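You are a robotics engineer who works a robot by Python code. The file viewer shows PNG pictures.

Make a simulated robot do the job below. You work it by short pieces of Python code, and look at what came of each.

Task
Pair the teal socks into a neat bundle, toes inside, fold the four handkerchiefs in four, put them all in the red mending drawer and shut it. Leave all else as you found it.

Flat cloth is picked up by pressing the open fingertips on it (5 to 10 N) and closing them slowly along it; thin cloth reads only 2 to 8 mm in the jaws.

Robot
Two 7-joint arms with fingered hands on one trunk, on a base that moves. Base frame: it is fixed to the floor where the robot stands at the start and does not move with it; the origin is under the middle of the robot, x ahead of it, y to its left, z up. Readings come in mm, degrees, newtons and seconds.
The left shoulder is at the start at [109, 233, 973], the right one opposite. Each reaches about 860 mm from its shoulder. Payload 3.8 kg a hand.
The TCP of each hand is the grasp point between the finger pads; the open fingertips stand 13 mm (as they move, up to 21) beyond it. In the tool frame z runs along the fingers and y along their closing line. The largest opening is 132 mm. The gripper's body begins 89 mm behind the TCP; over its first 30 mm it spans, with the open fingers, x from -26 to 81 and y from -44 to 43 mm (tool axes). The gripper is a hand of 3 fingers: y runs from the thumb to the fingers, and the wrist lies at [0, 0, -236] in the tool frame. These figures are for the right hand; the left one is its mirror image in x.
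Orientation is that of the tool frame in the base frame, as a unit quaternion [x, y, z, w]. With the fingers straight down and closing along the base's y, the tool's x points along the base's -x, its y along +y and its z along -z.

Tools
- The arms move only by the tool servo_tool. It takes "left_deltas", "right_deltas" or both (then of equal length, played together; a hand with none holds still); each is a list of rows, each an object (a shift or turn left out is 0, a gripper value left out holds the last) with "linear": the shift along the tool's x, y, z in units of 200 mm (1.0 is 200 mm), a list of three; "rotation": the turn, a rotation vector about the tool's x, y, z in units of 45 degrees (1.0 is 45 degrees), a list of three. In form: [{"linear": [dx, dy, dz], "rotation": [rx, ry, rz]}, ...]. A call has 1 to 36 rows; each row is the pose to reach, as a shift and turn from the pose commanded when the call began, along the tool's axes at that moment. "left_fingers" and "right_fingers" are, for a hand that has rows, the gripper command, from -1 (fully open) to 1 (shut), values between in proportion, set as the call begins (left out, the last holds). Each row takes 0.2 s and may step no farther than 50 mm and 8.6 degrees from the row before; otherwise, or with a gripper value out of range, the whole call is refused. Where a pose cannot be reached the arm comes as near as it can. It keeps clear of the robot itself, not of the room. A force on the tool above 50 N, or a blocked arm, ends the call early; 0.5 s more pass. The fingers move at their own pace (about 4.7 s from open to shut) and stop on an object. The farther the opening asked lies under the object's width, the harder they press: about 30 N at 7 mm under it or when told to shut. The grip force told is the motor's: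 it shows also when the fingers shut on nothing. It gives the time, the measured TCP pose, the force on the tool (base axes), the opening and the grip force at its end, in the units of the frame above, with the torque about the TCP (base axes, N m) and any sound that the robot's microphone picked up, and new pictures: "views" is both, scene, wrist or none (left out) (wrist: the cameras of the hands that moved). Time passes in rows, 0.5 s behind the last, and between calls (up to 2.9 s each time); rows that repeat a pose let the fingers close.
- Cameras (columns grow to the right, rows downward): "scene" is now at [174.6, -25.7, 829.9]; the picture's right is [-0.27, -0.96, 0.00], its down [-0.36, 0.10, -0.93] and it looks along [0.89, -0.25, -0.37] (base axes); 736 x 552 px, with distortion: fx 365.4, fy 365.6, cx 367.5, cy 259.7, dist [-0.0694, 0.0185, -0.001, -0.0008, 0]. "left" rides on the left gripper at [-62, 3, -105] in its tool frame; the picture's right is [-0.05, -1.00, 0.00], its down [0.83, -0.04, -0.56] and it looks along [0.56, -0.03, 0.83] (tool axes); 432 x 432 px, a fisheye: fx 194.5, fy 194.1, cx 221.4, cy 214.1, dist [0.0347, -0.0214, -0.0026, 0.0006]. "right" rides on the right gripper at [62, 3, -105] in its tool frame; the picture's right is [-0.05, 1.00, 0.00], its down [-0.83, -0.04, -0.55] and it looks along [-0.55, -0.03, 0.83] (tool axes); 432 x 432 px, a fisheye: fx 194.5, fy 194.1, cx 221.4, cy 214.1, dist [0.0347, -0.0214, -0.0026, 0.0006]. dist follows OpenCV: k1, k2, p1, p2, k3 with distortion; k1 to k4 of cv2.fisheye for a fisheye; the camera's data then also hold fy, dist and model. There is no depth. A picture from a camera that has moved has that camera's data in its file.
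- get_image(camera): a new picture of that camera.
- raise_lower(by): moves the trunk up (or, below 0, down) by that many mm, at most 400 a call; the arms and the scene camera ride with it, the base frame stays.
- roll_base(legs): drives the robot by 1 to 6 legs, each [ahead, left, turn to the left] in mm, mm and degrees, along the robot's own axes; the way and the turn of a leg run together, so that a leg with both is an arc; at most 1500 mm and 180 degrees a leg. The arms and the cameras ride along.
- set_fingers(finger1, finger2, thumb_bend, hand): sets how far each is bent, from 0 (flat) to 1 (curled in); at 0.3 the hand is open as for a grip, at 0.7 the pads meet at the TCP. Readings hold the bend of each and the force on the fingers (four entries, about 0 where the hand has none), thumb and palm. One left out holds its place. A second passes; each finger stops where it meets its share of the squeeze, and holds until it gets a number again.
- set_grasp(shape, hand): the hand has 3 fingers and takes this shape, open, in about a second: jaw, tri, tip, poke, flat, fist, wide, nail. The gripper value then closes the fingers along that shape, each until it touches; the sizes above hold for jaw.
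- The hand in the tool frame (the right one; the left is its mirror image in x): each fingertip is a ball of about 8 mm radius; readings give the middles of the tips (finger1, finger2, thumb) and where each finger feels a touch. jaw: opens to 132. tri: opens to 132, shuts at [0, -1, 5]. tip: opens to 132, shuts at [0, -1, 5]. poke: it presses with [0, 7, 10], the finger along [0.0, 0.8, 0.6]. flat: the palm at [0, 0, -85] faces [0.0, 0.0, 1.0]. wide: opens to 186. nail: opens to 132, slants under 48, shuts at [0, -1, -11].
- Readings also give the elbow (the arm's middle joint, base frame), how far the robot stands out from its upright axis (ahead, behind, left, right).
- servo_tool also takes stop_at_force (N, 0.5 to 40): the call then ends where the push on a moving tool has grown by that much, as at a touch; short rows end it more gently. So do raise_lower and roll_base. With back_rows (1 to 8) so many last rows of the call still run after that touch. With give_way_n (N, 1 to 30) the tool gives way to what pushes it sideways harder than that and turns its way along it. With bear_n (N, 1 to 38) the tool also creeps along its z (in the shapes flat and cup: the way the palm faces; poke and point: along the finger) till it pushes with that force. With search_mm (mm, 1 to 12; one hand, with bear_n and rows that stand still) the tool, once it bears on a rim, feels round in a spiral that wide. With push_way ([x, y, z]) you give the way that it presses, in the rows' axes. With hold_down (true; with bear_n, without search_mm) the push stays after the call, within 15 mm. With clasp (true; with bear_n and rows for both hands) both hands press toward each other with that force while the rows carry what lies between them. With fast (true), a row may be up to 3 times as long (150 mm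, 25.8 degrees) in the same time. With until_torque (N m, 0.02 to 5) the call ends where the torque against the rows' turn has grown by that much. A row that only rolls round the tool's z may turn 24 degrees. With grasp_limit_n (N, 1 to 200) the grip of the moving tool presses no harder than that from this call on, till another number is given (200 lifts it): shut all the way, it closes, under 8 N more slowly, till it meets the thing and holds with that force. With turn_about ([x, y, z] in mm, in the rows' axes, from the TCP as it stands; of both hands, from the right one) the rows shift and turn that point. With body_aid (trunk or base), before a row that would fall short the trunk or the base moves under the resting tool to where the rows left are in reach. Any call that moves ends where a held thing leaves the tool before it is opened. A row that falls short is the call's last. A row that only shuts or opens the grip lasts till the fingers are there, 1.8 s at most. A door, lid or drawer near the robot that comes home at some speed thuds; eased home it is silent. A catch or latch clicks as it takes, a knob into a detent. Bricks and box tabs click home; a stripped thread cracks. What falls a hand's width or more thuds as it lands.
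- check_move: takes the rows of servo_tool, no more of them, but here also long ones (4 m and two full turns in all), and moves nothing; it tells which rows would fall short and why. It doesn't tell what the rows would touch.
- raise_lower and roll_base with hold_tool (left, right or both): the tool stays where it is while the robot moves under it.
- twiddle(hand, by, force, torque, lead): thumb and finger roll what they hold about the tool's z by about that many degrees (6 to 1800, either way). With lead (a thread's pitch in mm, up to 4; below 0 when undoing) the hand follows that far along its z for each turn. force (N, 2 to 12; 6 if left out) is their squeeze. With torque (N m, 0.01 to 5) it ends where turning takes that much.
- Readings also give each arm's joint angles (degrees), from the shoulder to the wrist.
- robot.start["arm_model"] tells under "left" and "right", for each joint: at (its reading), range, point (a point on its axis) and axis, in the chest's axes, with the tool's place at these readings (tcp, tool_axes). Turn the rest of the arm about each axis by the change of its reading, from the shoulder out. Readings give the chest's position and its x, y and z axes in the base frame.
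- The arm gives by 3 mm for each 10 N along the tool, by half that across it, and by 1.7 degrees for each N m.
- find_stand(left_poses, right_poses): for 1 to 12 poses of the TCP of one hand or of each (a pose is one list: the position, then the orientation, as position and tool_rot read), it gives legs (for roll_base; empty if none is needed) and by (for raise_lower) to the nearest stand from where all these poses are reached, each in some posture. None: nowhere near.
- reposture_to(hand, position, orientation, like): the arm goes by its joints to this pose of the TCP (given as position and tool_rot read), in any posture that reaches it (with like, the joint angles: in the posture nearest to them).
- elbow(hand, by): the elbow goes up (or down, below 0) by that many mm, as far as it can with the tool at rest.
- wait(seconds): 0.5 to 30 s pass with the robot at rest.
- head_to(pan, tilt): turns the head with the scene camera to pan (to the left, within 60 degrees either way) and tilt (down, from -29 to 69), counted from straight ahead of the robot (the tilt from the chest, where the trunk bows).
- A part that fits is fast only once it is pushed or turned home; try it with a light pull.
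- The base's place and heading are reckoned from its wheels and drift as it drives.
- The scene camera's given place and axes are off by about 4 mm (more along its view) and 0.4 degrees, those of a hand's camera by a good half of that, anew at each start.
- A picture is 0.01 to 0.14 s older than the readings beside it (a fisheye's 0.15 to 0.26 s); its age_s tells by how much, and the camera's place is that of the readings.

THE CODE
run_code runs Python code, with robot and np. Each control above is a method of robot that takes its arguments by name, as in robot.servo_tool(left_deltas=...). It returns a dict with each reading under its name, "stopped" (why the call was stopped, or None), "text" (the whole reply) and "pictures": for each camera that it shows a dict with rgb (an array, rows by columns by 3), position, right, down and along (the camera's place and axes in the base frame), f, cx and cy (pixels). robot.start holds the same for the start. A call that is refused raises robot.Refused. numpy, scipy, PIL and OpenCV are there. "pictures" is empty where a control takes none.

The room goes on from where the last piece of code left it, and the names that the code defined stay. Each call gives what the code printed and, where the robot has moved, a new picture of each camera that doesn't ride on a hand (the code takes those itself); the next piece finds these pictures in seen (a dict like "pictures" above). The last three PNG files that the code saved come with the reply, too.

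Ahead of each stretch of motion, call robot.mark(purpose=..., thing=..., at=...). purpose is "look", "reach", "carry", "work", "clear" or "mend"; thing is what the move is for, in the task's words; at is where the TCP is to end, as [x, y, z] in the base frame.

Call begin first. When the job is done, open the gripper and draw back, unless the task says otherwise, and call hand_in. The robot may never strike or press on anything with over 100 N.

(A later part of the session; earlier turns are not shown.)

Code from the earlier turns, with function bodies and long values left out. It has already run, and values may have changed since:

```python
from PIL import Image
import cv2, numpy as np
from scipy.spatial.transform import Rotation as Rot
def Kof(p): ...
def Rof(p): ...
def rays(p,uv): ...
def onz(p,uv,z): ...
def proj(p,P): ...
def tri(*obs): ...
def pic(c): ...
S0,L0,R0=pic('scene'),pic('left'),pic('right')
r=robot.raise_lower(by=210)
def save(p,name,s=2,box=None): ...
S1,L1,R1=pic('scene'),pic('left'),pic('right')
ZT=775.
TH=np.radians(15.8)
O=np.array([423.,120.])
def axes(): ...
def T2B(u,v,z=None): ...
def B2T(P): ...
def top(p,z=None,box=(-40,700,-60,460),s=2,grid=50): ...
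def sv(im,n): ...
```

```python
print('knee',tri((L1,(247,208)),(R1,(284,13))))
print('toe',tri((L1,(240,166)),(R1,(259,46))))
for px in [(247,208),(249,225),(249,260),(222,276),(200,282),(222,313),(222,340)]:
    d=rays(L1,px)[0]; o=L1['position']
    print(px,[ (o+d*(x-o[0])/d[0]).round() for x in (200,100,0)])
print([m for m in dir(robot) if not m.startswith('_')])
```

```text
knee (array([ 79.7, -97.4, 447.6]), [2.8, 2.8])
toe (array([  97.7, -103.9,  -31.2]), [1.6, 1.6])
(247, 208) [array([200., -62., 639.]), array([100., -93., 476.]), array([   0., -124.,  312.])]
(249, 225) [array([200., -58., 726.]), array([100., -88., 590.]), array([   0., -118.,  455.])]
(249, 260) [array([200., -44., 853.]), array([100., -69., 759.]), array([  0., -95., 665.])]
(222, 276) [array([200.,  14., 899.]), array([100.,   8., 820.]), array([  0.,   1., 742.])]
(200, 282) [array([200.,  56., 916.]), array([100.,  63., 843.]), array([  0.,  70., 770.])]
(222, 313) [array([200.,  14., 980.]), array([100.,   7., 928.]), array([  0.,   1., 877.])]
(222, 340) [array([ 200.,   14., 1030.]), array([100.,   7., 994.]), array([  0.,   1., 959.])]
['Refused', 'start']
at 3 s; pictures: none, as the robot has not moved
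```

```python
from scipy.optimize import least_squares
AM=robot.start['arm_model']
def rotm(a,t):
    a=np.array(a,float); a/=np.linalg.norm(a); K=np.array([[0,-a[2],a[1]],[a[2],0,-a[0]],[-a[1],a[0],0]])
    return np.eye(3)+np.sin(t)*K+(1-np.cos(t))*K@K
def fk(h,q):
    m=AM[h]; R=np.eye(3); t=np.zeros(3); pts=[]
    for i in range(7):
        p=np.array(m['point'][i]); pts.append(R@p+t)
        Ri=rotm(m['axis'][i],np.radians(q[i]-m['at'][i]))
        t=R@(p-Ri@p)+t; R=R@Ri
    return R@np.array(m['tcp'])+t, R@np.array(m['tool_axes']).T, pts
for h in ('left','right'):
    p,R,pts=fk(h,r[h+'_joint angles']); C=np.array(r['chest axes']).T
    print(C@p+r['chest position'], r[h+'_position'])
    pts=np.array(AM[h]['point']); print(np.linalg.norm(pts[3]-pts[1]),np.linalg.norm(pts[5]-pts[3]))
def Rtool(psi,tilt=0,tdir=90):
    """table frame: psi = direction thumb->fingers (deg from +u, ccw); fingers lean by tilt toward direction tdir"""
    a=np.radians(psi)+TH-np.pi/2
    y=np.array([np.cos(a),np.sin(a),0]); z=np.array([0,0,-1.]); R=np.stack([np.cross(y,z),y,z],1)
    b=np.radians(tdir)+TH-np.pi/2; d=np.array([np.cos(b),np.sin(b),0])
    return rotm(np.cross(z,d),np.radians(tilt))@R if tilt else R
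def ik(h,P,R,cp,C,q0=None):
    Pc=C.T@(P-cp); Rc=C.T@R; m=AM[h]; lo,hi=np.array(m['range']).T
    q0=np.array(q0 if q0 is not None else [70,40,-55,80,-80,90,40.]); q0=np.clip(q0,lo+3,hi-3)
    def f(q):
        p,Rr,_=fk(h,q)
        return np.r_[p-Pc,200*Rot.from_matrix(Rc.T@Rr).as_rotvec(),0.003*(q-q0)]
    s=least_squares(f,q0,bounds=(lo+2,hi-2),max_nfev=60)
    return s.x,np.linalg.norm(s.fun[:6])
def chest(us,vs,down=0):
    k=down/208.; pit=np.radians(9.3+25.2*k); x=-9.6+70.6*k
    Rz=rotm([0,0,1],TH); b=T2B(us,vs,0)
    return b+Rz@np.array([x,0,1177-down]), Rz@rotm([0,1,0],pit)
for vs,down in ((-300,0),(-330,60)):
    cp,C=chest(280,vs,down); print('stand',vs,down)
    for v in (400,350,300,250,150,50):
        print(v,[ '%4.0f'%ik('left',T2B(u,v,790),Rtool(270),cp,C)[1] for u in (20,100,200,300,400,500)])
```

```text
[ 442.1   30.2 1033.1] [442.1, 29.7, 1032.7]
323.8026250665673 299.07131256608346
[ 484.5 -330.9 1046.9] [484.6, -331.6, 1046.8]
323.71892128820645 299.05726876302475
stand -300 0
400 ['  42', '  44', '  54', '  74', ' 103', ' 140']
350 ['  10', '  12', '  23', '  43', '  73', ' 111']
300 ['   0', '   0', '   0', '  13', '  44', '  83']
250 ['   0', '   0', '   0', '   0', '  17', '  57']
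150 ['   0', '   0', '   0', '   0', '   0', '  12']
50 ['   0', '   0', '   0', '   0', '   0', '   0']
stand -330 60
400 ['  39', '  40', '  50', '  70', '  98', ' 134']
350 ['   7', '   8', '  19', '  39', '  68', ' 105']
300 ['   0', '   0', '   0', '   9', '  39', '  78']
250 ['   0', '   0', '   0', '   0', '  12', '  52']
150 ['   0', '   0', '   0', '   0', '   0', '   5']
50 ['   0', '   0', '   0', '   0', '   0', '   0']
at 3 s; pictures: none, as the robot has not moved
```

```python
def leg_to(us,vs,rd):
    x,y,h=rd['robot x, y, heading']; g=T2B(us,vs)[:2]-np.array([x,y]); h=np.radians(h); dth=TH-h
    a=-(h+dth/2); d=np.array([[np.cos(a),-np.sin(a)],[np.sin(a),np.cos(a)]])@g/np.sinc(dth/2/np.pi)
    return [float(d[0]),float(d[1]),float(np.degrees(dth))]
lg=leg_to(270,-300,r); print(lg)
robot.mark(purpose="reach", thing="teal socks", at=T2B(240,142,1033).tolist())
r=robot.roll_base(legs=[lg]); print(r['stopped'], r['robot x, y, heading'], B2T(r['robot x, y, heading'][:2]))
robot.mark(purpose="look", thing="socks and handkerchiefs", at=r['left_position'])
r=robot.head_to(pan=0,tilt=48); print(r['text'])
S2,L2,R2=pic('scene'),pic('left'),pic('right')
save(S2,'s.png'); sv(top(S2),'ts.png'); sv(top(R2),'tr.png')
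```

```text
[175.6499823035463, -245.39127540253307, 15.6]
None [204.0, -219.9, 15.6] [ 267.4 -303.3]
clock: 7.6
left_position: [623.1, -70.1, 1035.0]
left_tool_rot: [-0.14, 0.99, 0.002, 0.0]
left_force: [0.2, 0.1, 0.2]
left_torque: [-0.02, 0.03, 0.0]
left_opening: 131.9
left_finger_force: 0.0
left_shape: jaw
left_bend: [0.3, 0.3, 0.3]
left_finger forces: [0.0, 0.0, 0.0, 0.0, 0.0, 0.0]
left_fingertips: [[-11.2, 74.0, 5.2], [11.9, 73.8, 4.4], [-0.5, -75.0, 3.4]]
left_joint angles: [98.9, 39.2, -65.8, 94.7, -83.8, 97.8, -12.5]
left_elbow: [456.0, 173.2, 1229.1]
right_position: [760.7, -407.5, 1048.2]
right_tool_rot: [-0.134, 0.991, 0.0, 0.0]
right_force: [-0.5, 0.2, 0.1]
right_torque: [-0.03, -0.08, 0.0]
right_opening: 131.9
right_finger_force: 0.1
right_shape: jaw
right_bend: [0.3, 0.3, 0.3]
right_finger forces: [0.0, 0.1, 0.0, 0.0, 0.0, 0.0]
right_fingertips: [[11.7, 74.0, 4.5], [-11.7, 73.7, 5.1], [-0.1, -74.1, 4.2]]
right_joint angles: [79.6, 73.2, -50.3, 92.6, -85.9, 103.6, 128.2]
right_elbow: [565.9, -622.9, 1213.0]
trunk travel left (down, up): [-474.0, 8.0]
robot x, y, heading: [204.2, -220.0, 15.6]
stands out: [540.0, 280.0, 370.0, 560.0]
chest position: [195.9, -220.6, 1177.4]
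chest axes: [[0.9507, 0.2653, -0.1604], [-0.2688, 0.9632, 0.0], [0.1545, 0.0431, 0.9871]]
head pan, tilt: [0.1, 48.0]
at 8 s; pictures: scene, s.png, ts.png, tr.png
```

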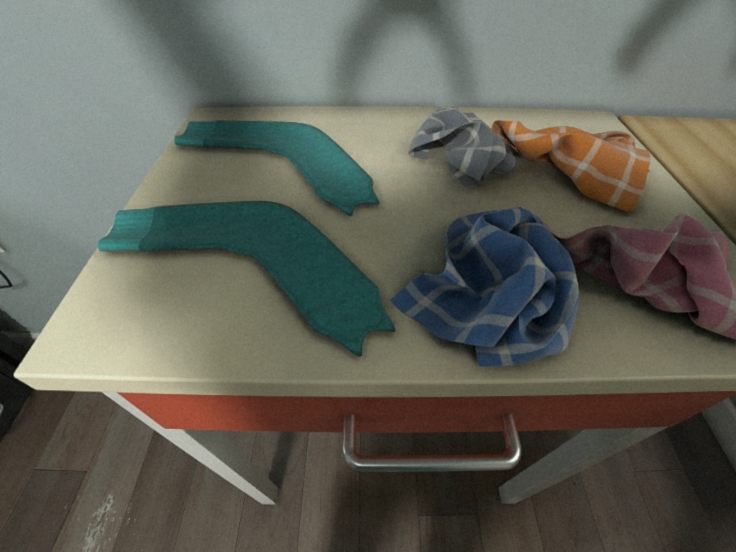

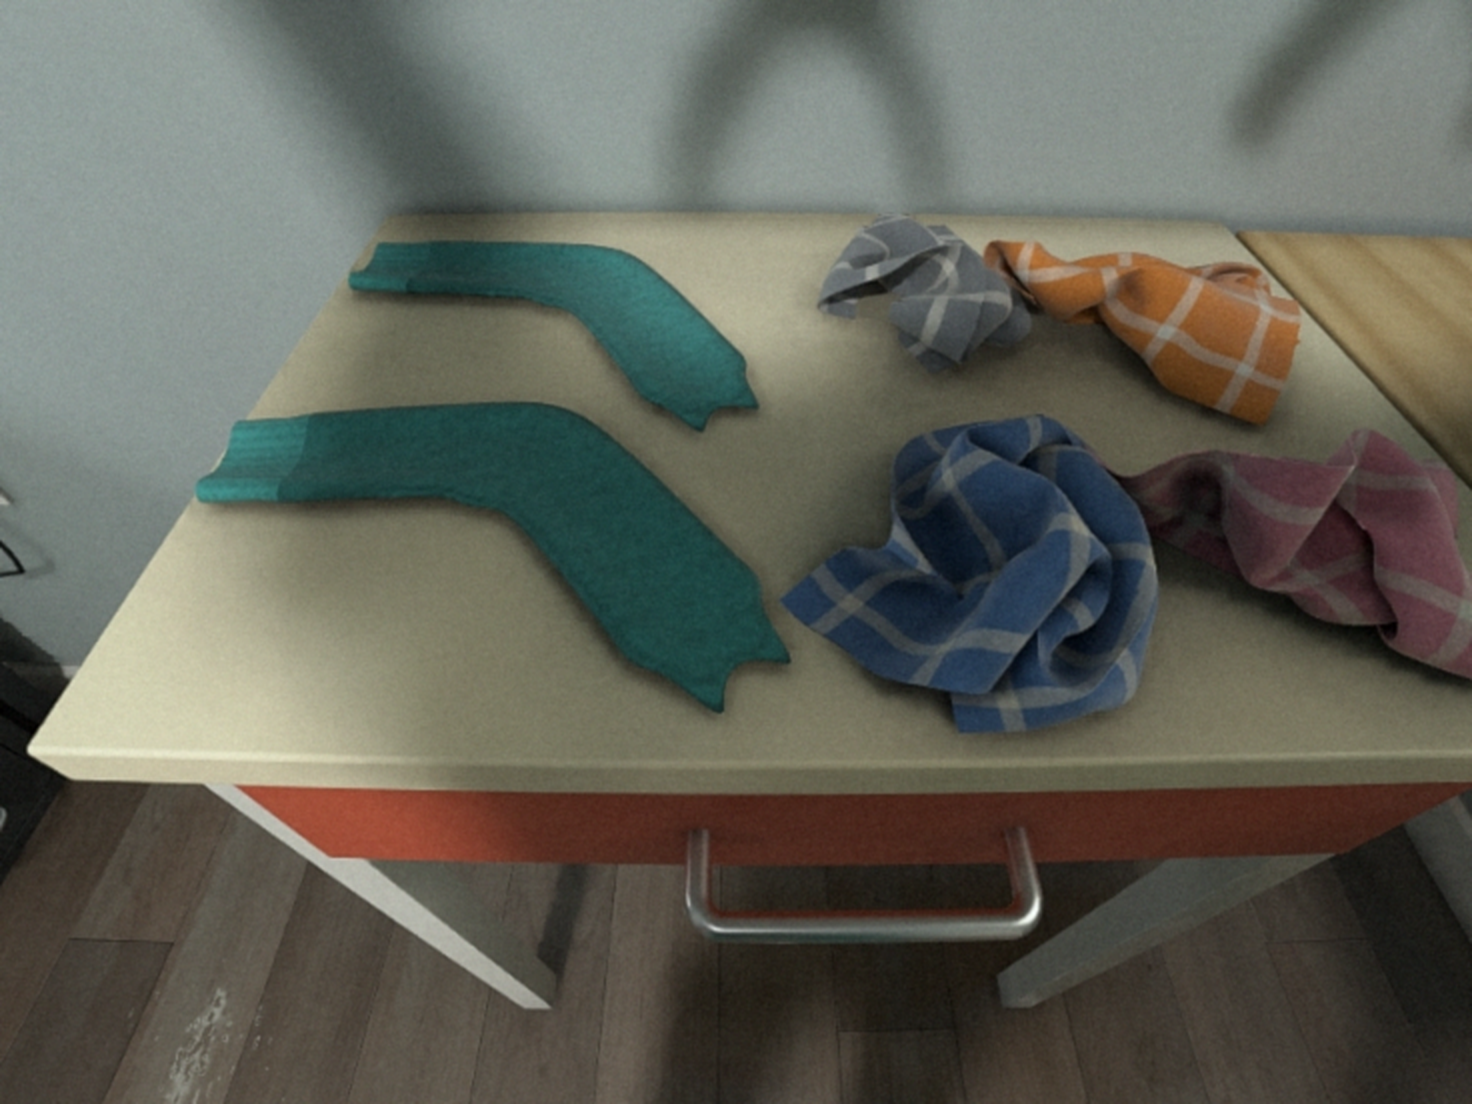

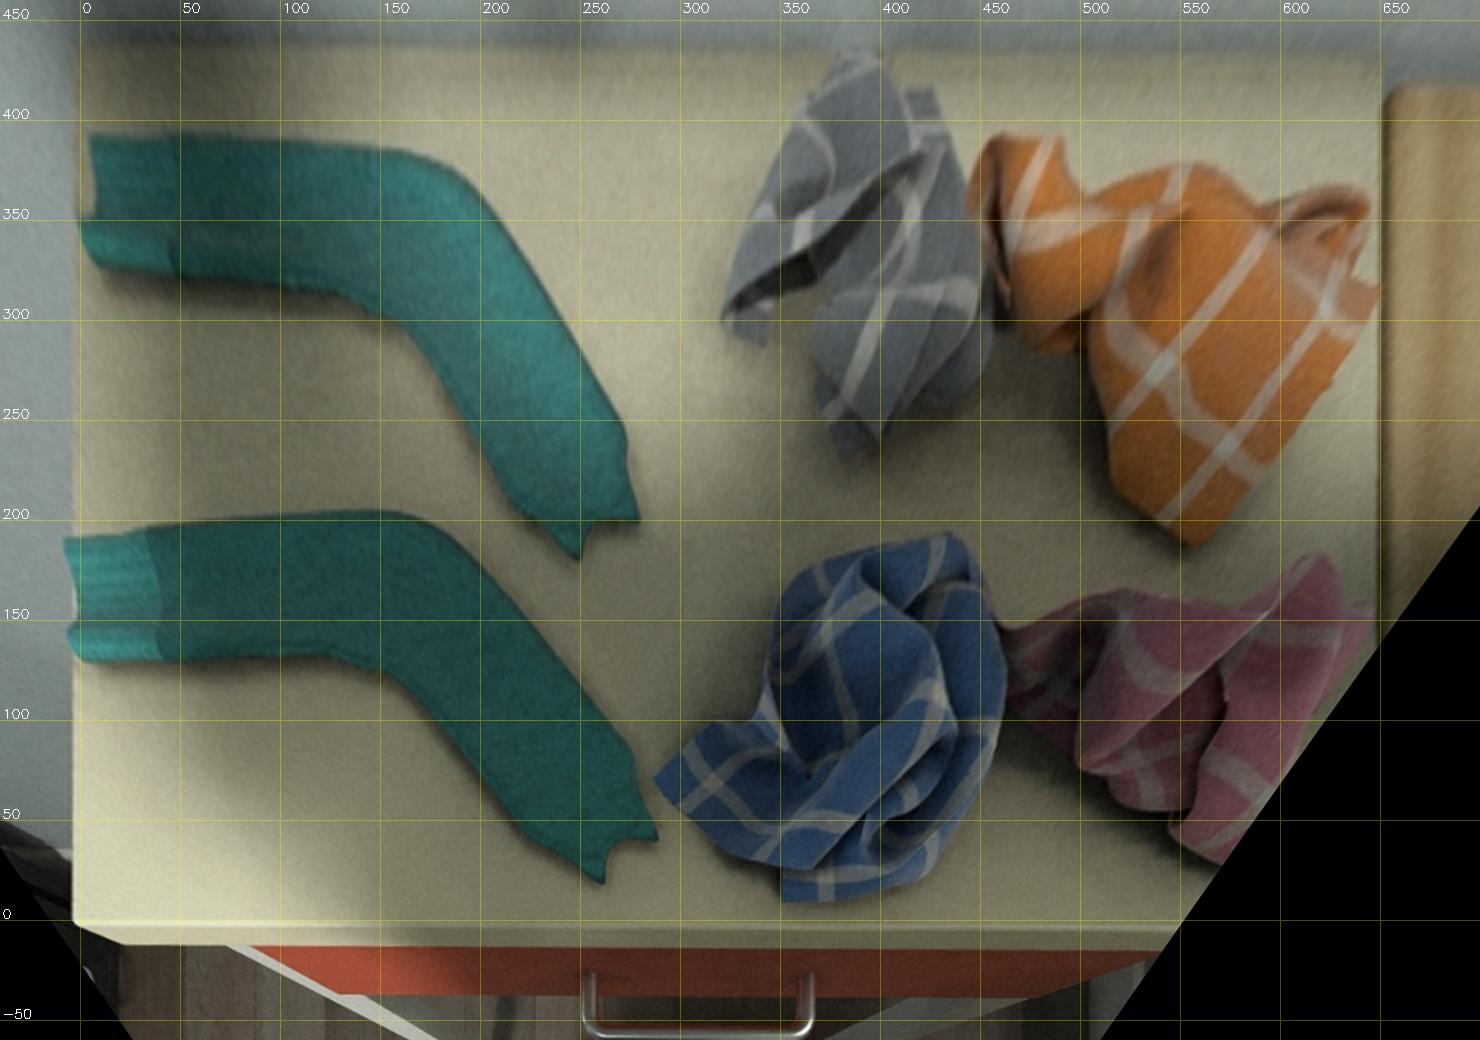

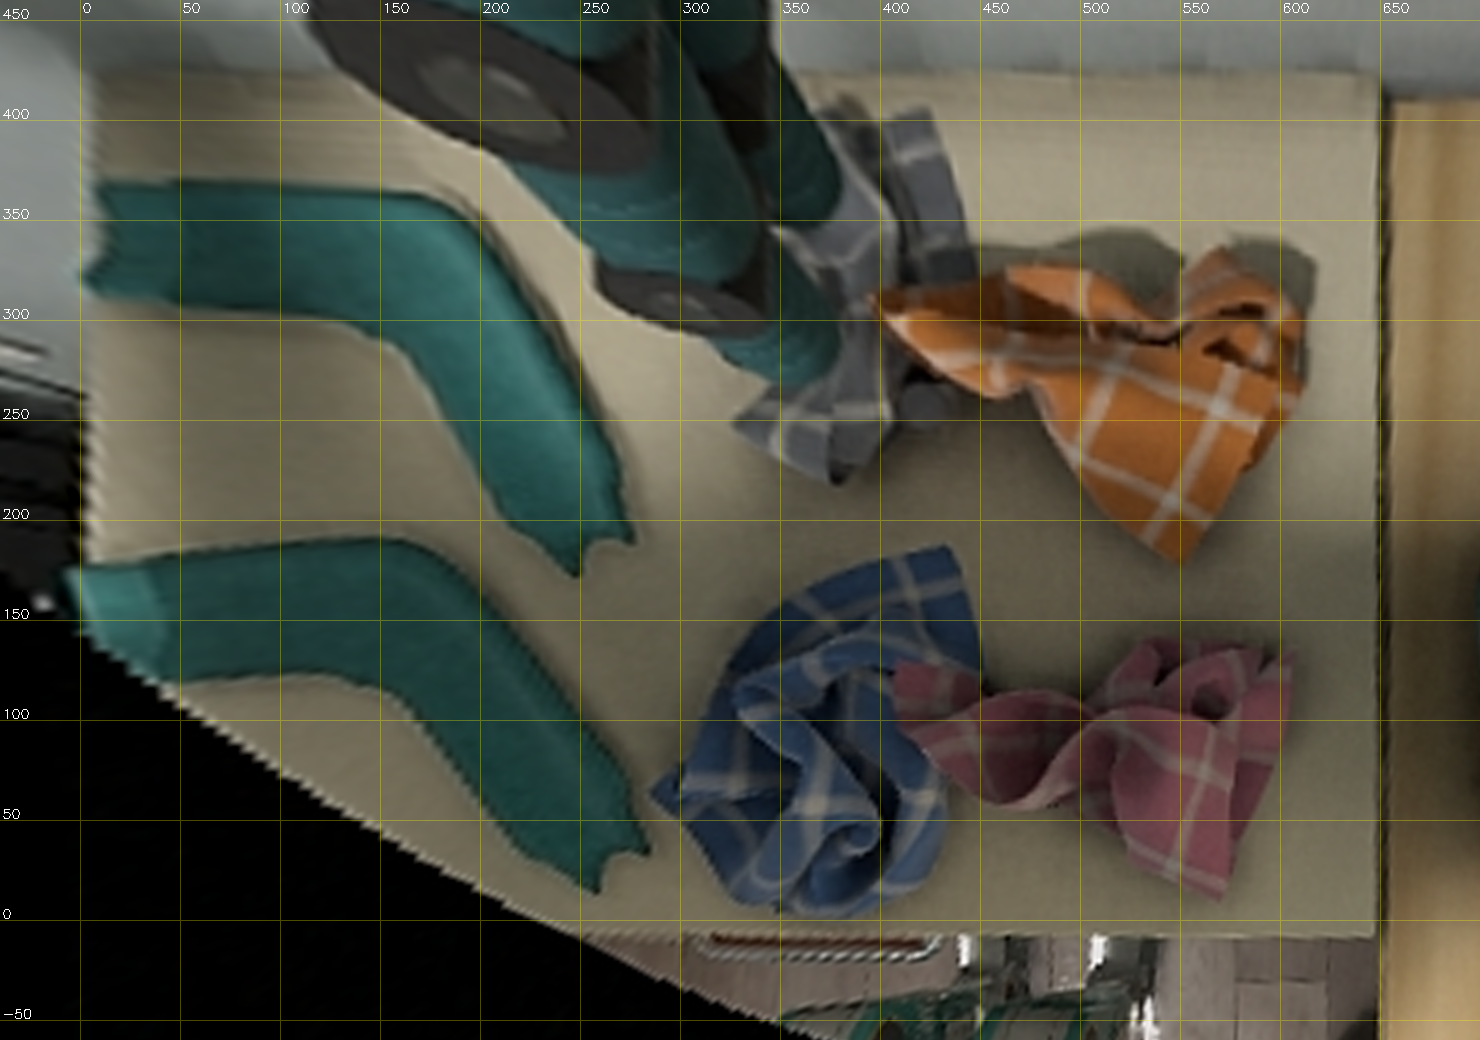

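```python
from scipy.spatial.transform import Slerp
from scipy.ndimage import gaussian_filter1d
ST={'r':r}
def cur(h):
    rd=ST['r']; return np.array(rd[h+'_position'],float), Rot.from_quat(rd[h+'_tool_rot']).as_matrix()
def W(u,v,h,psi,tilt=0,tdir=90):
    """waypoint: table u,v, TCP height over the table top"""
    return (T2B(u,v,ZT+h),Rtool(psi,tilt,tdir))
def fo(mm): return float(np.clip(1-mm/66.,-1,1))
def plan(paths,step=42,astep=7.8,rnd=0.5,ramp=1.5,start=None):
    hs=list(paths); n=max(len(paths[h]) for h in hs)
    P={h:[start[h] if start else cur(h)]+list(paths[h])+[paths[h][-1]]*(n-len(paths[h])) for h in hs}
    steps=np.broadcast_to(step,(n,))
    t=[0.]
    for i in range(n):
        d=1e-3
        for h in hs:
            a,b=P[h][i],P[h][i+1]
            d=max(d,np.linalg.norm(b[0]-a[0])/steps[i],np.degrees(Rot.from_matrix(a[1].T@b[1]).magnitude())/astep)
        t.append(t[-1]+d)
    t=np.array(t); T=t[-1]; N=600; td=np.linspace(0,T,N)
    D={}
    for h in hs:
        pos=np.stack([np.interp(td,t,[w[0][k] for w in P[h]]) for k in range(3)],1)
        if rnd and n>1:
            ext=np.r_[2*pos[0]-pos[:0:-1],pos,2*pos[-1]-pos[-2::-1]]
            pos=gaussian_filter1d(ext,min(rnd/T*N,N/5),axis=0)[N-1:2*N-1]
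        D[h]=(pos,Slerp(t,Rot.from_matrix([w[1] for w in P[h]])))
    M=max(1,int(np.ceil(T+ramp)))
    tt=np.linspace(0,M,M*20+1); rp=max(min(ramp,M/2),1e-3)
    vel=np.clip(np.minimum(tt,M-tt)/rp,0,1); s=np.r_[0,np.cumsum((vel[1:]+vel[:-1])/2)]; s=np.clip(s/s[-1]*T,0,T)[20::20]
    return {h:[(np.array([np.interp(x,td,D[h][0][:,k]) for k in range(3)]),D[h][1](x).as_matrix()) for x in s] for h in hs}
def torows(h,poses):
    p0,R0=cur(h)
    return [{'linear':(R0.T@(p-p0)/200).tolist(),'rotation':(np.degrees(Rot.from_matrix(R0.T@R).as_rotvec())/45).tolist()} for p,R in poses]
def show(rd=None,hs=('left','right')):
    rd=rd or ST['r']
    for h in hs:
        p=B2T(rd[h+'_position']); p[2]-=ZT; R=Rot.from_quat(rd[h+'_tool_rot']).as_matrix()
        psi=(np.degrees(np.arctan2(R[1,1],R[0,1])-TH)+90)%360
        print(f"{h[0]} uvh {p} psi {psi:.0f} tilt {np.degrees(np.arccos(min(1,-R[2,2]))):.0f} open {rd[h+'_opening']} grip {rd[h+'_finger_force']} F {rd[h+'_force']} q {np.round(rd[h+'_joint angles']).astype(int).tolist()}")
    print('  t',rd['clock'],'stopped',rd['stopped'],'chest z',rd['chest position'][2])
def tips(h):
    p,R=cur(h); X=B2T(p+np.array(ST['r'][h+'_fingertips'])@R.T); X[:,2]-=ZT; return X
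def extra(rd):
    keys=[k for k in rd if k not in ('text','pictures','stopped')]
    ex=[l for l in rd['text'].split('\n') if l.split(':')[0] not in keys]
    if ex: print('  >>',' | '.join(ex))
def servo(quiet=False,**kw):
    rd=robot.servo_tool(**kw); ST['r']=rd
    if not quiet or rd['stopped']: show(rd,[h for h in ('left','right') if h+'_deltas' in kw])
    extra(rd); return rd
def go(L=None,R=None,lf=None,rf=None,step=42,astep=7.8,rnd=0.5,ramp=1.5,check=False,hold=0,**kw):
    paths={h:x for h,x in (('left',L),('right',R)) if x}
    pl=plan(paths,step,astep,rnd,ramp)
    a={h+'_deltas':torows(h,pl[h]+[pl[h][-1]]*hold) for h in pl}
    if check:
        c=robot.check_move(**a); print(len(list(a.values())[0]),'rows:',c['text']); return c
    if lf is not None: a['left_fingers']=fo(lf)
    if rf is not None: a['right_fingers']=fo(rf)
    return servo(**a,**kw)
Z0={'linear':[0,0,0],'rotation':[0,0,0]}
def still(hs,n=1,lf=None,rf=None,**kw):
    a={h+'_deltas':[Z0]*n for h in hs}
    if lf is not None: a['left_fingers']=fo(lf)
    if rf is not None: a['right_fingers']=fo(rf)
    return servo(**a,**kw)
def mark(p,t,w): robot.mark(purpose=p,thing=t,at=[round(float(x),1) for x in (w[0] if isinstance(w,tuple) else w)])
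show()
for tl in (0,5):
    go(L=[W(50,357,90,270,tl),W(50,357,25,270,tl)],R=[W(260,230,120,214),W(240,240,25,214)],check=True)
```

```text
l uvh [237.4 140.8 260. ] psi 180 tilt 0 open 131.9 grip 0.0 F [0.2, 0.1, 0.2] q [99, 39, -66, 95, -84, 98, -12]
r uvh [599.5 181.3 273.2] psi 180 tilt 0 open 131.9 grip 0.1 F [-0.5, 0.2, 0.1] q [80, 73, -50, 93, -86, 104, 128]
  t 7.6 stopped None chest z 1177.4
16 rows: left hand would fall short: row 13, 14, 15, 16 (row 13: the arm is stretched; short by 10.0 mm and 2.0 degrees; the last pose is in reach with the trunk moved by -100.0 mm; with body_aid the robot looks for a place from which the rows are in reach)
left fingertips at the last pose, as now bent (base frame): [[705.0, 160.0, 795.0], [712.0, 137.0, 795.0], [852.0, 189.0, 796.0]]
right fingertips at the last pose, as now bent (base frame): [[654.0, -7.0, 795.0], [670.0, 11.0, 795.0], [776.0, -94.0, 796.0]]
16 rows: every row is in reach
left fingertips at the last pose, as now bent (base frame): [[706.0, 161.0, 788.0], [713.0, 138.0, 788.0], [852.0, 190.0, 802.0]]
right fingertips at the last pose, as now bent (base frame): [[654.0, -7.0, 795.0], [670.0, 11.0, 795.0], [776.0, -94.0, 796.0]]
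at 8 s; pictures: scene
```

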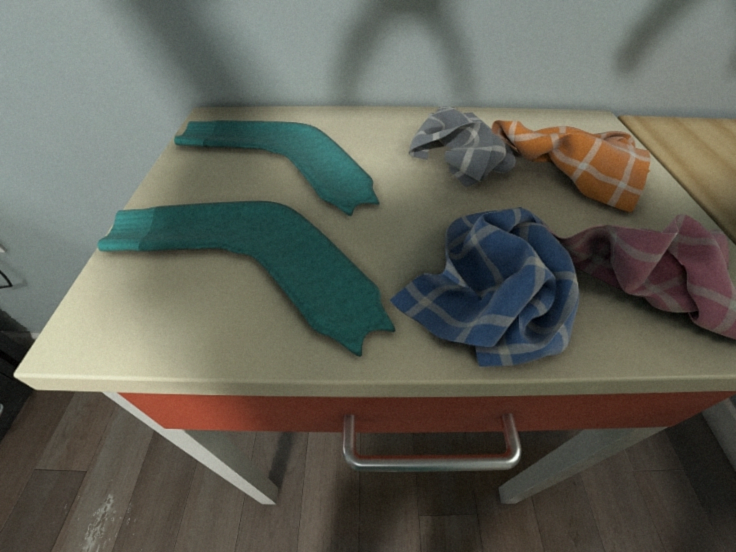

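```python
wl=W(50,353,38,270,4); wr=W(240,240,38,214)
mark('reach','far teal sock',wl)
go(L=[W(70,330,100,262,4),wl],R=[W(265,228,120,210),wr],lf=38,rf=38)
print(tips('left'),tips('right'))
def snap(cams=('scene','left','right')):
    return [pic(c) for c in cams]
S,L,R=snap()
def both(L,R,name='w.png',s=2):
    save(np.concatenate([L['rgb'],R['rgb']],1),name,s)
both(L,R)
```

```text
l uvh [ 50.7 352.7  38.1] psi 270 tilt 4 open 39.7 grip 0.0 F [0.3, 0.1, -0.3] q [84, 23, -71, 19, -95, 74, 12]
r uvh [240.1 239.7  37. ] psi 214 tilt 0 open 38.0 grip 0.0 F [-0.2, 0.4, 0.4] q [84, 12, -70, 48, -105, 82, 108]
  t 11.0 stopped None chest z 1177.4
[[ 38.3 325.6  31.8]
 [ 63.2 326.2  31.5]
 [ 50.2 381.   35.6]] [[225.2 214.7  31.3]
 [211.1 234.4  31.2]
 [264.1 255.4  32.9]]
at 11 s; pictures: scene, w.png
```

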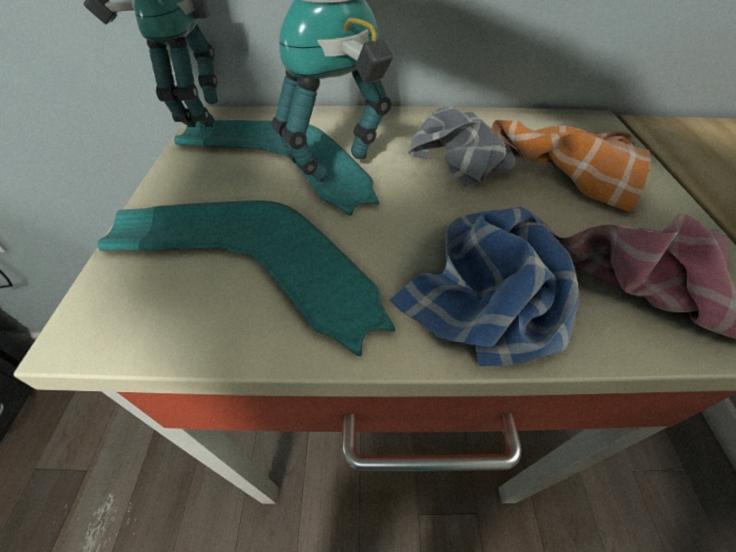

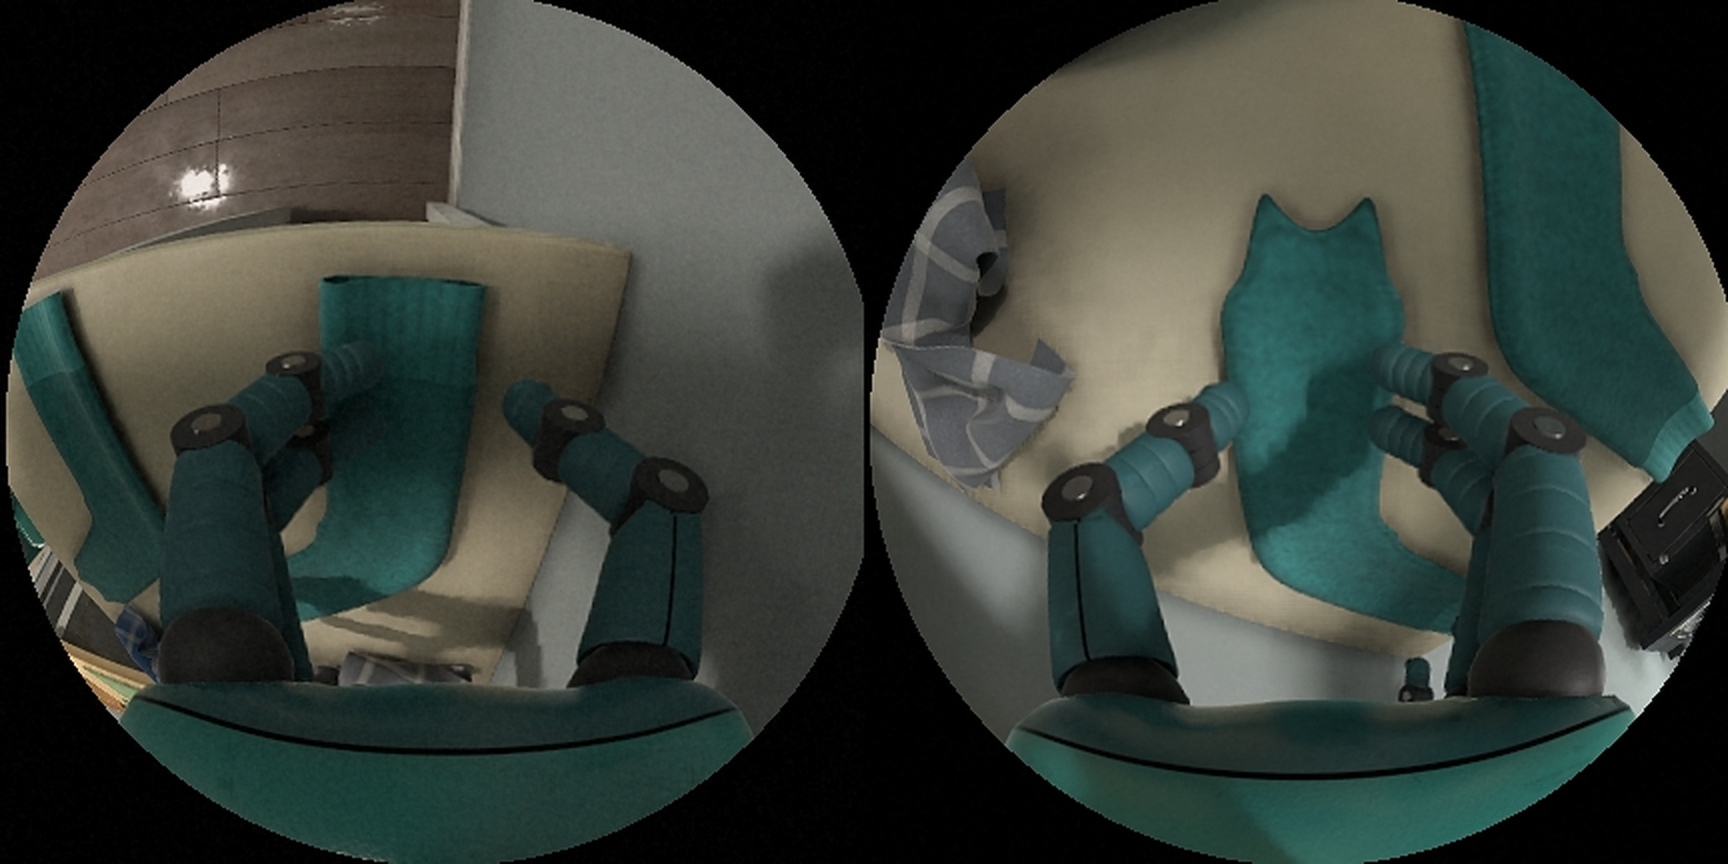

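```python
bx=(-30,330,0,450)
sv(np.concatenate([top(x,box=bx,s=1.6) for x in (S,L,R)],1),'t.png')
for h in ('left','right'):
    p,Rr=cur(h); X=p+np.array(ST['r'][h+'_fingertips'])@Rr.T
    print(h,proj(S,X),proj(L if h=='left' else R,X))
im=S['rgb'].copy(); im=cv2.resize(im,None,fx=4,fy=4,interpolation=cv2.INTER_CUBIC)
for h in ('left','right'):
    p,Rr=cur(h); X=p+np.array(ST['r'][h+'_fingertips'])@Rr.T
    for q in proj(S,X): cv2.circle(im,(int(q[0]*4+1.5),int(q[1]*4+1.5)),4,(255,0,0),-1)
sv(im[200:900,560:1700],'c.png')
```

```text
left [[188.7 122.5]
 [207.9 122.1]
 [209.6 100.3]] [[177.3 181.1]
 [180.6 213.9]
 [262.9 201.7]]
right [[327.3 171.1]
 [315.8 160.9]
 [364.2 149. ]] [[262.4 179. ]
 [261.4 211.1]
 [177.7 200.8]]
at 11 s; pictures: t.png, c.png
```

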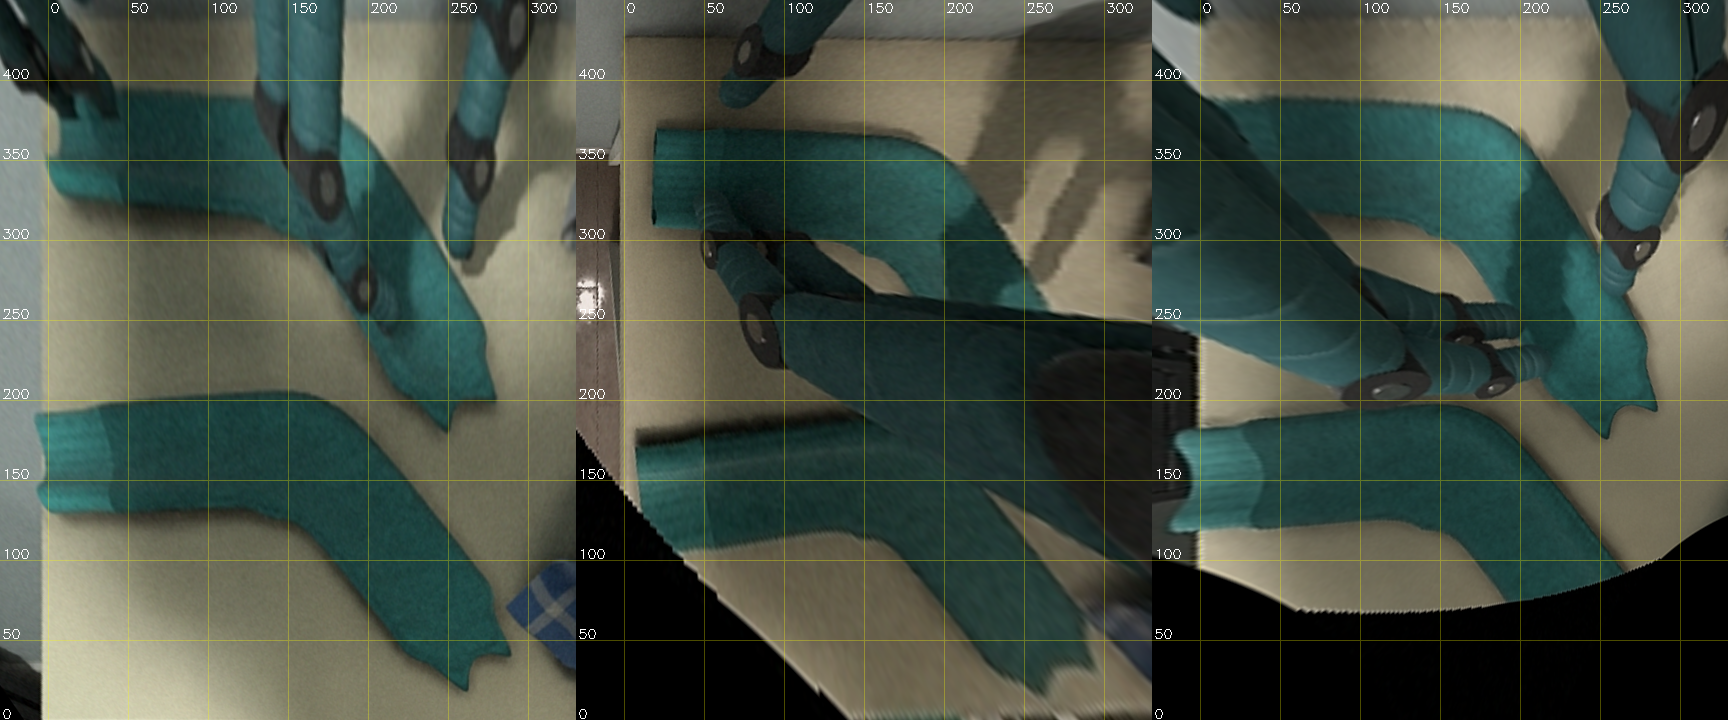

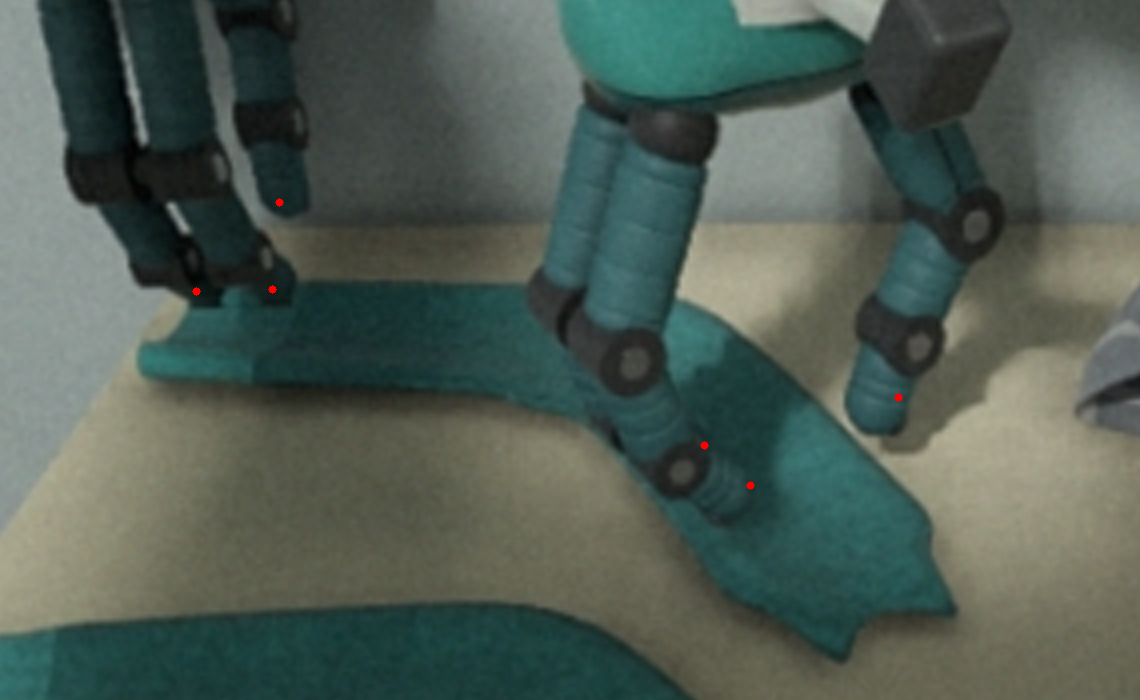

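```python
wl=W(50,341,23,270,1); wr=W(241,240,23,214)
mark('reach','far teal sock',wl)
go(L=[wl],R=[wr],ramp=1)
still(['left','right'],5,bear_n=7)
print(tips('left'),tips('right'))
still(['left','right'],8,lf=0,rf=0,bear_n=7)
print(tips('left'),tips('right')); print(ST['r']['left_finger forces'],ST['r']['right_finger forces'])
S,L,R=snap(); both(L,R)
```

```text
l uvh [ 48.9 340.3  22.1] psi 270 tilt 1 open 39.7 grip 0.0 F [0.4, 0.0, -0.1] q [84, 18, -70, 9, -96, 75, 7]
r uvh [240.8 240.1  23.7] psi 214 tilt 0 open 38.0 grip 0.1 F [0.0, 0.3, 0.3] q [83, 10, -70, 46, -106, 81, 107]
  t 12.0 stopped None chest z 1177.5
l uvh [ 49.2 338.7  19. ] psi 270 tilt 1 open 39.7 grip 0.0 F [0.9, 0.7, 1.8] q [84, 18, -70, 10, -96, 74, 7]
r uvh [240.3 239.7  21.1] psi 214 tilt 0 open 38.3 grip 0.1 F [-1.1, -0.2, 6.9] q [83, 10, -70, 45, -106, 80, 107]
  t 12.9 stopped None chest z 1177.8
[[ 36.7 311.3  13.9]
 [ 61.6 311.9  13.4]
 [ 48.7 366.8  15.4]] [[225.6 214.5  16.7]
 [212.3 235.5  15.9]
 [264.2 255.5  17.2]]
l uvh [ 49.6 338.5  18.5] psi 270 tilt 1 open 0.0 grip 30.0 F [-0.3, -0.3, 8.1] q [83, 18, -70, 10, -96, 74, 7]
r uvh [240.3 239.4  21.1] psi 214 tilt 0 open 0.0 grip 30.6 F [-0.3, 0.2, 7.9] q [83, 10, -71, 45, -106, 80, 107]
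  t 16.9 stopped None chest z 1177.7
[[ 38.5 333.7  13.8]
 [ 61.4 332.6  13.5]
 [ 49.4 345.8  13.7]] [[240.6 225.7  16.1]
 [226.4 245.3  16.1]
 [244.4 242.3  15.8]]
[0.0, 0.0, 0.0, 0.0, 0.1, 0.1] [0.0, 0.0, 0.0, 0.0, 0.0, 0.0]
at 17 s; pictures: scene, w.png
```

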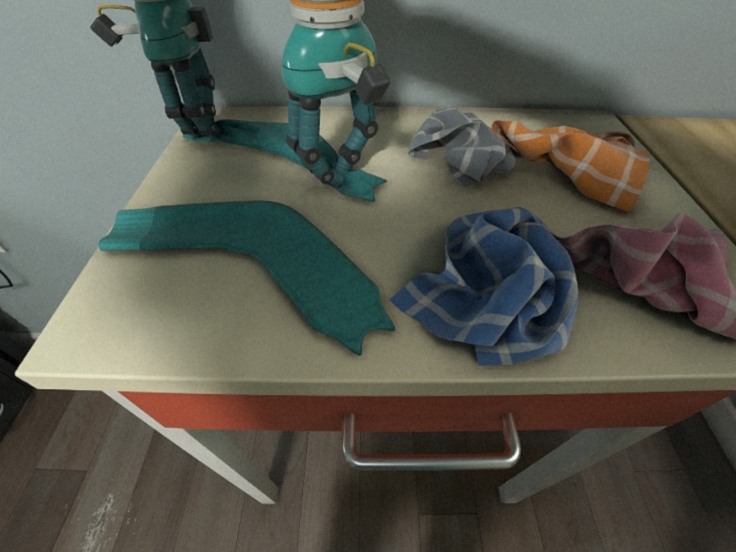

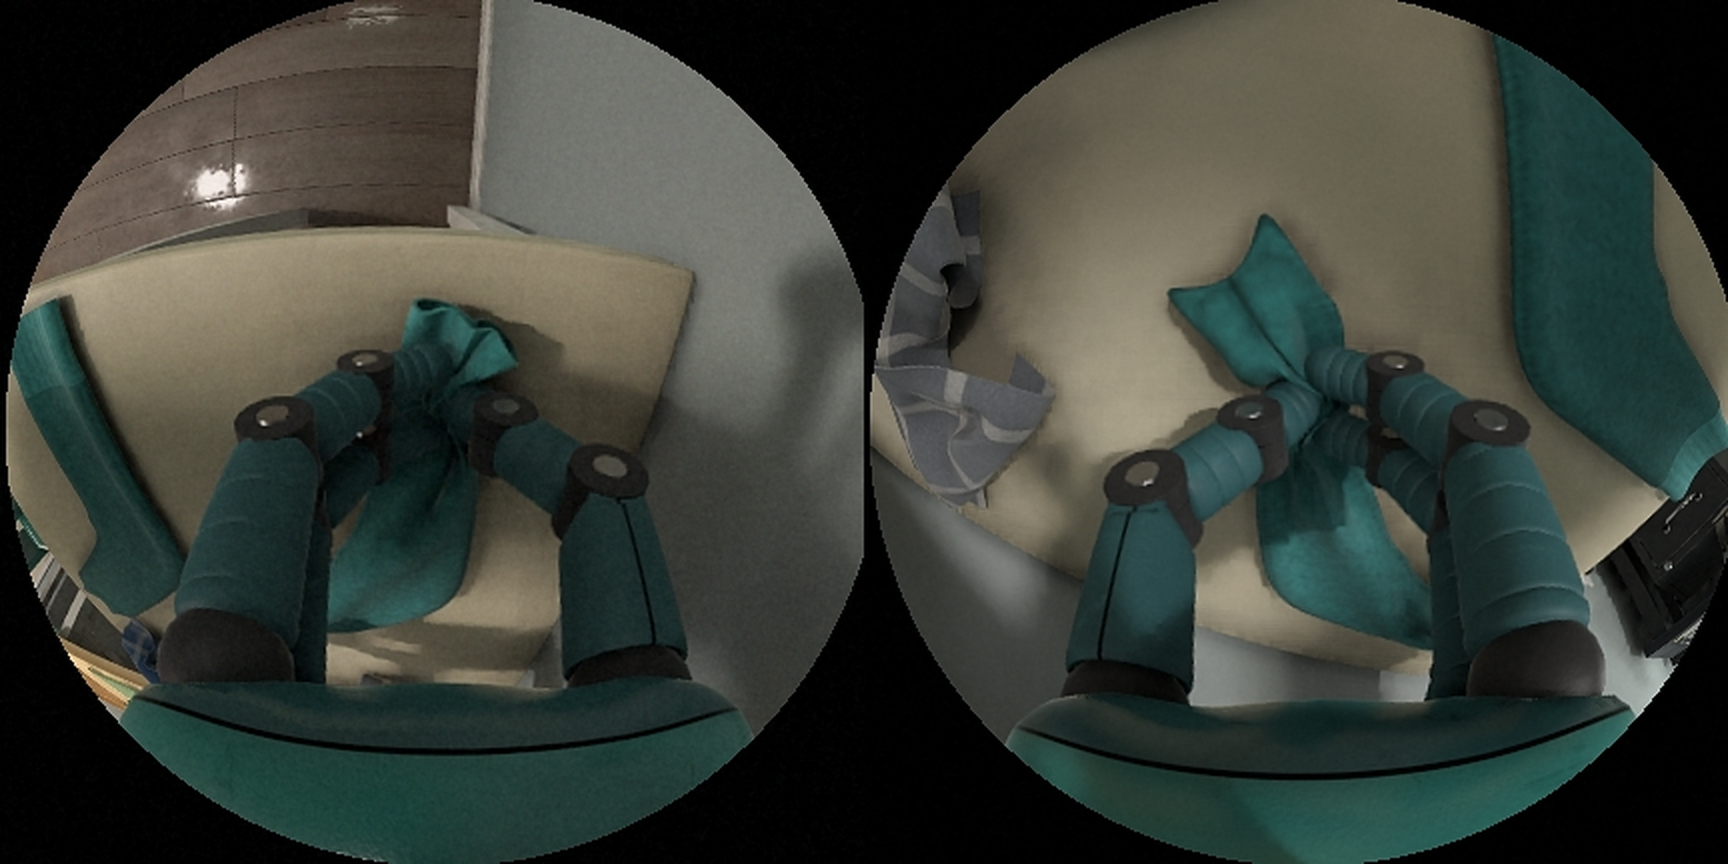

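```python
wl=W(41,151,28,277); wr=W(244,77,30,221)
mark('carry','far teal sock onto the near one',wl)
go(L=[W(48,325,70,270),W(42,215,75,276),W(41,175,45,277),wl],R=[W(240,226,72,214),W(246,138,77,220),W(245,100,47,221),wr],step=[25,35,25,15])
S,L,R=snap(); both(L,R); save(S,'s.png',3,(60,100,460,400))
```

```text
l uvh [ 41.2 152.3  25.8] psi 277 tilt 0 open 0.0 grip 30.1 F [-0.3, -0.2, 0.1] q [72, 59, -78, 99, -101, 73, 64]
r uvh [245.   77.1  27.2] psi 221 tilt 0 open 0.0 grip 30.0 F [-0.1, 0.7, 0.2] q [75, 24, -75, 96, -111, 87, 134]
  t 20.2 stopped None chest z 1177.4
at 21 s; pictures: scene, w.png, s.png
```

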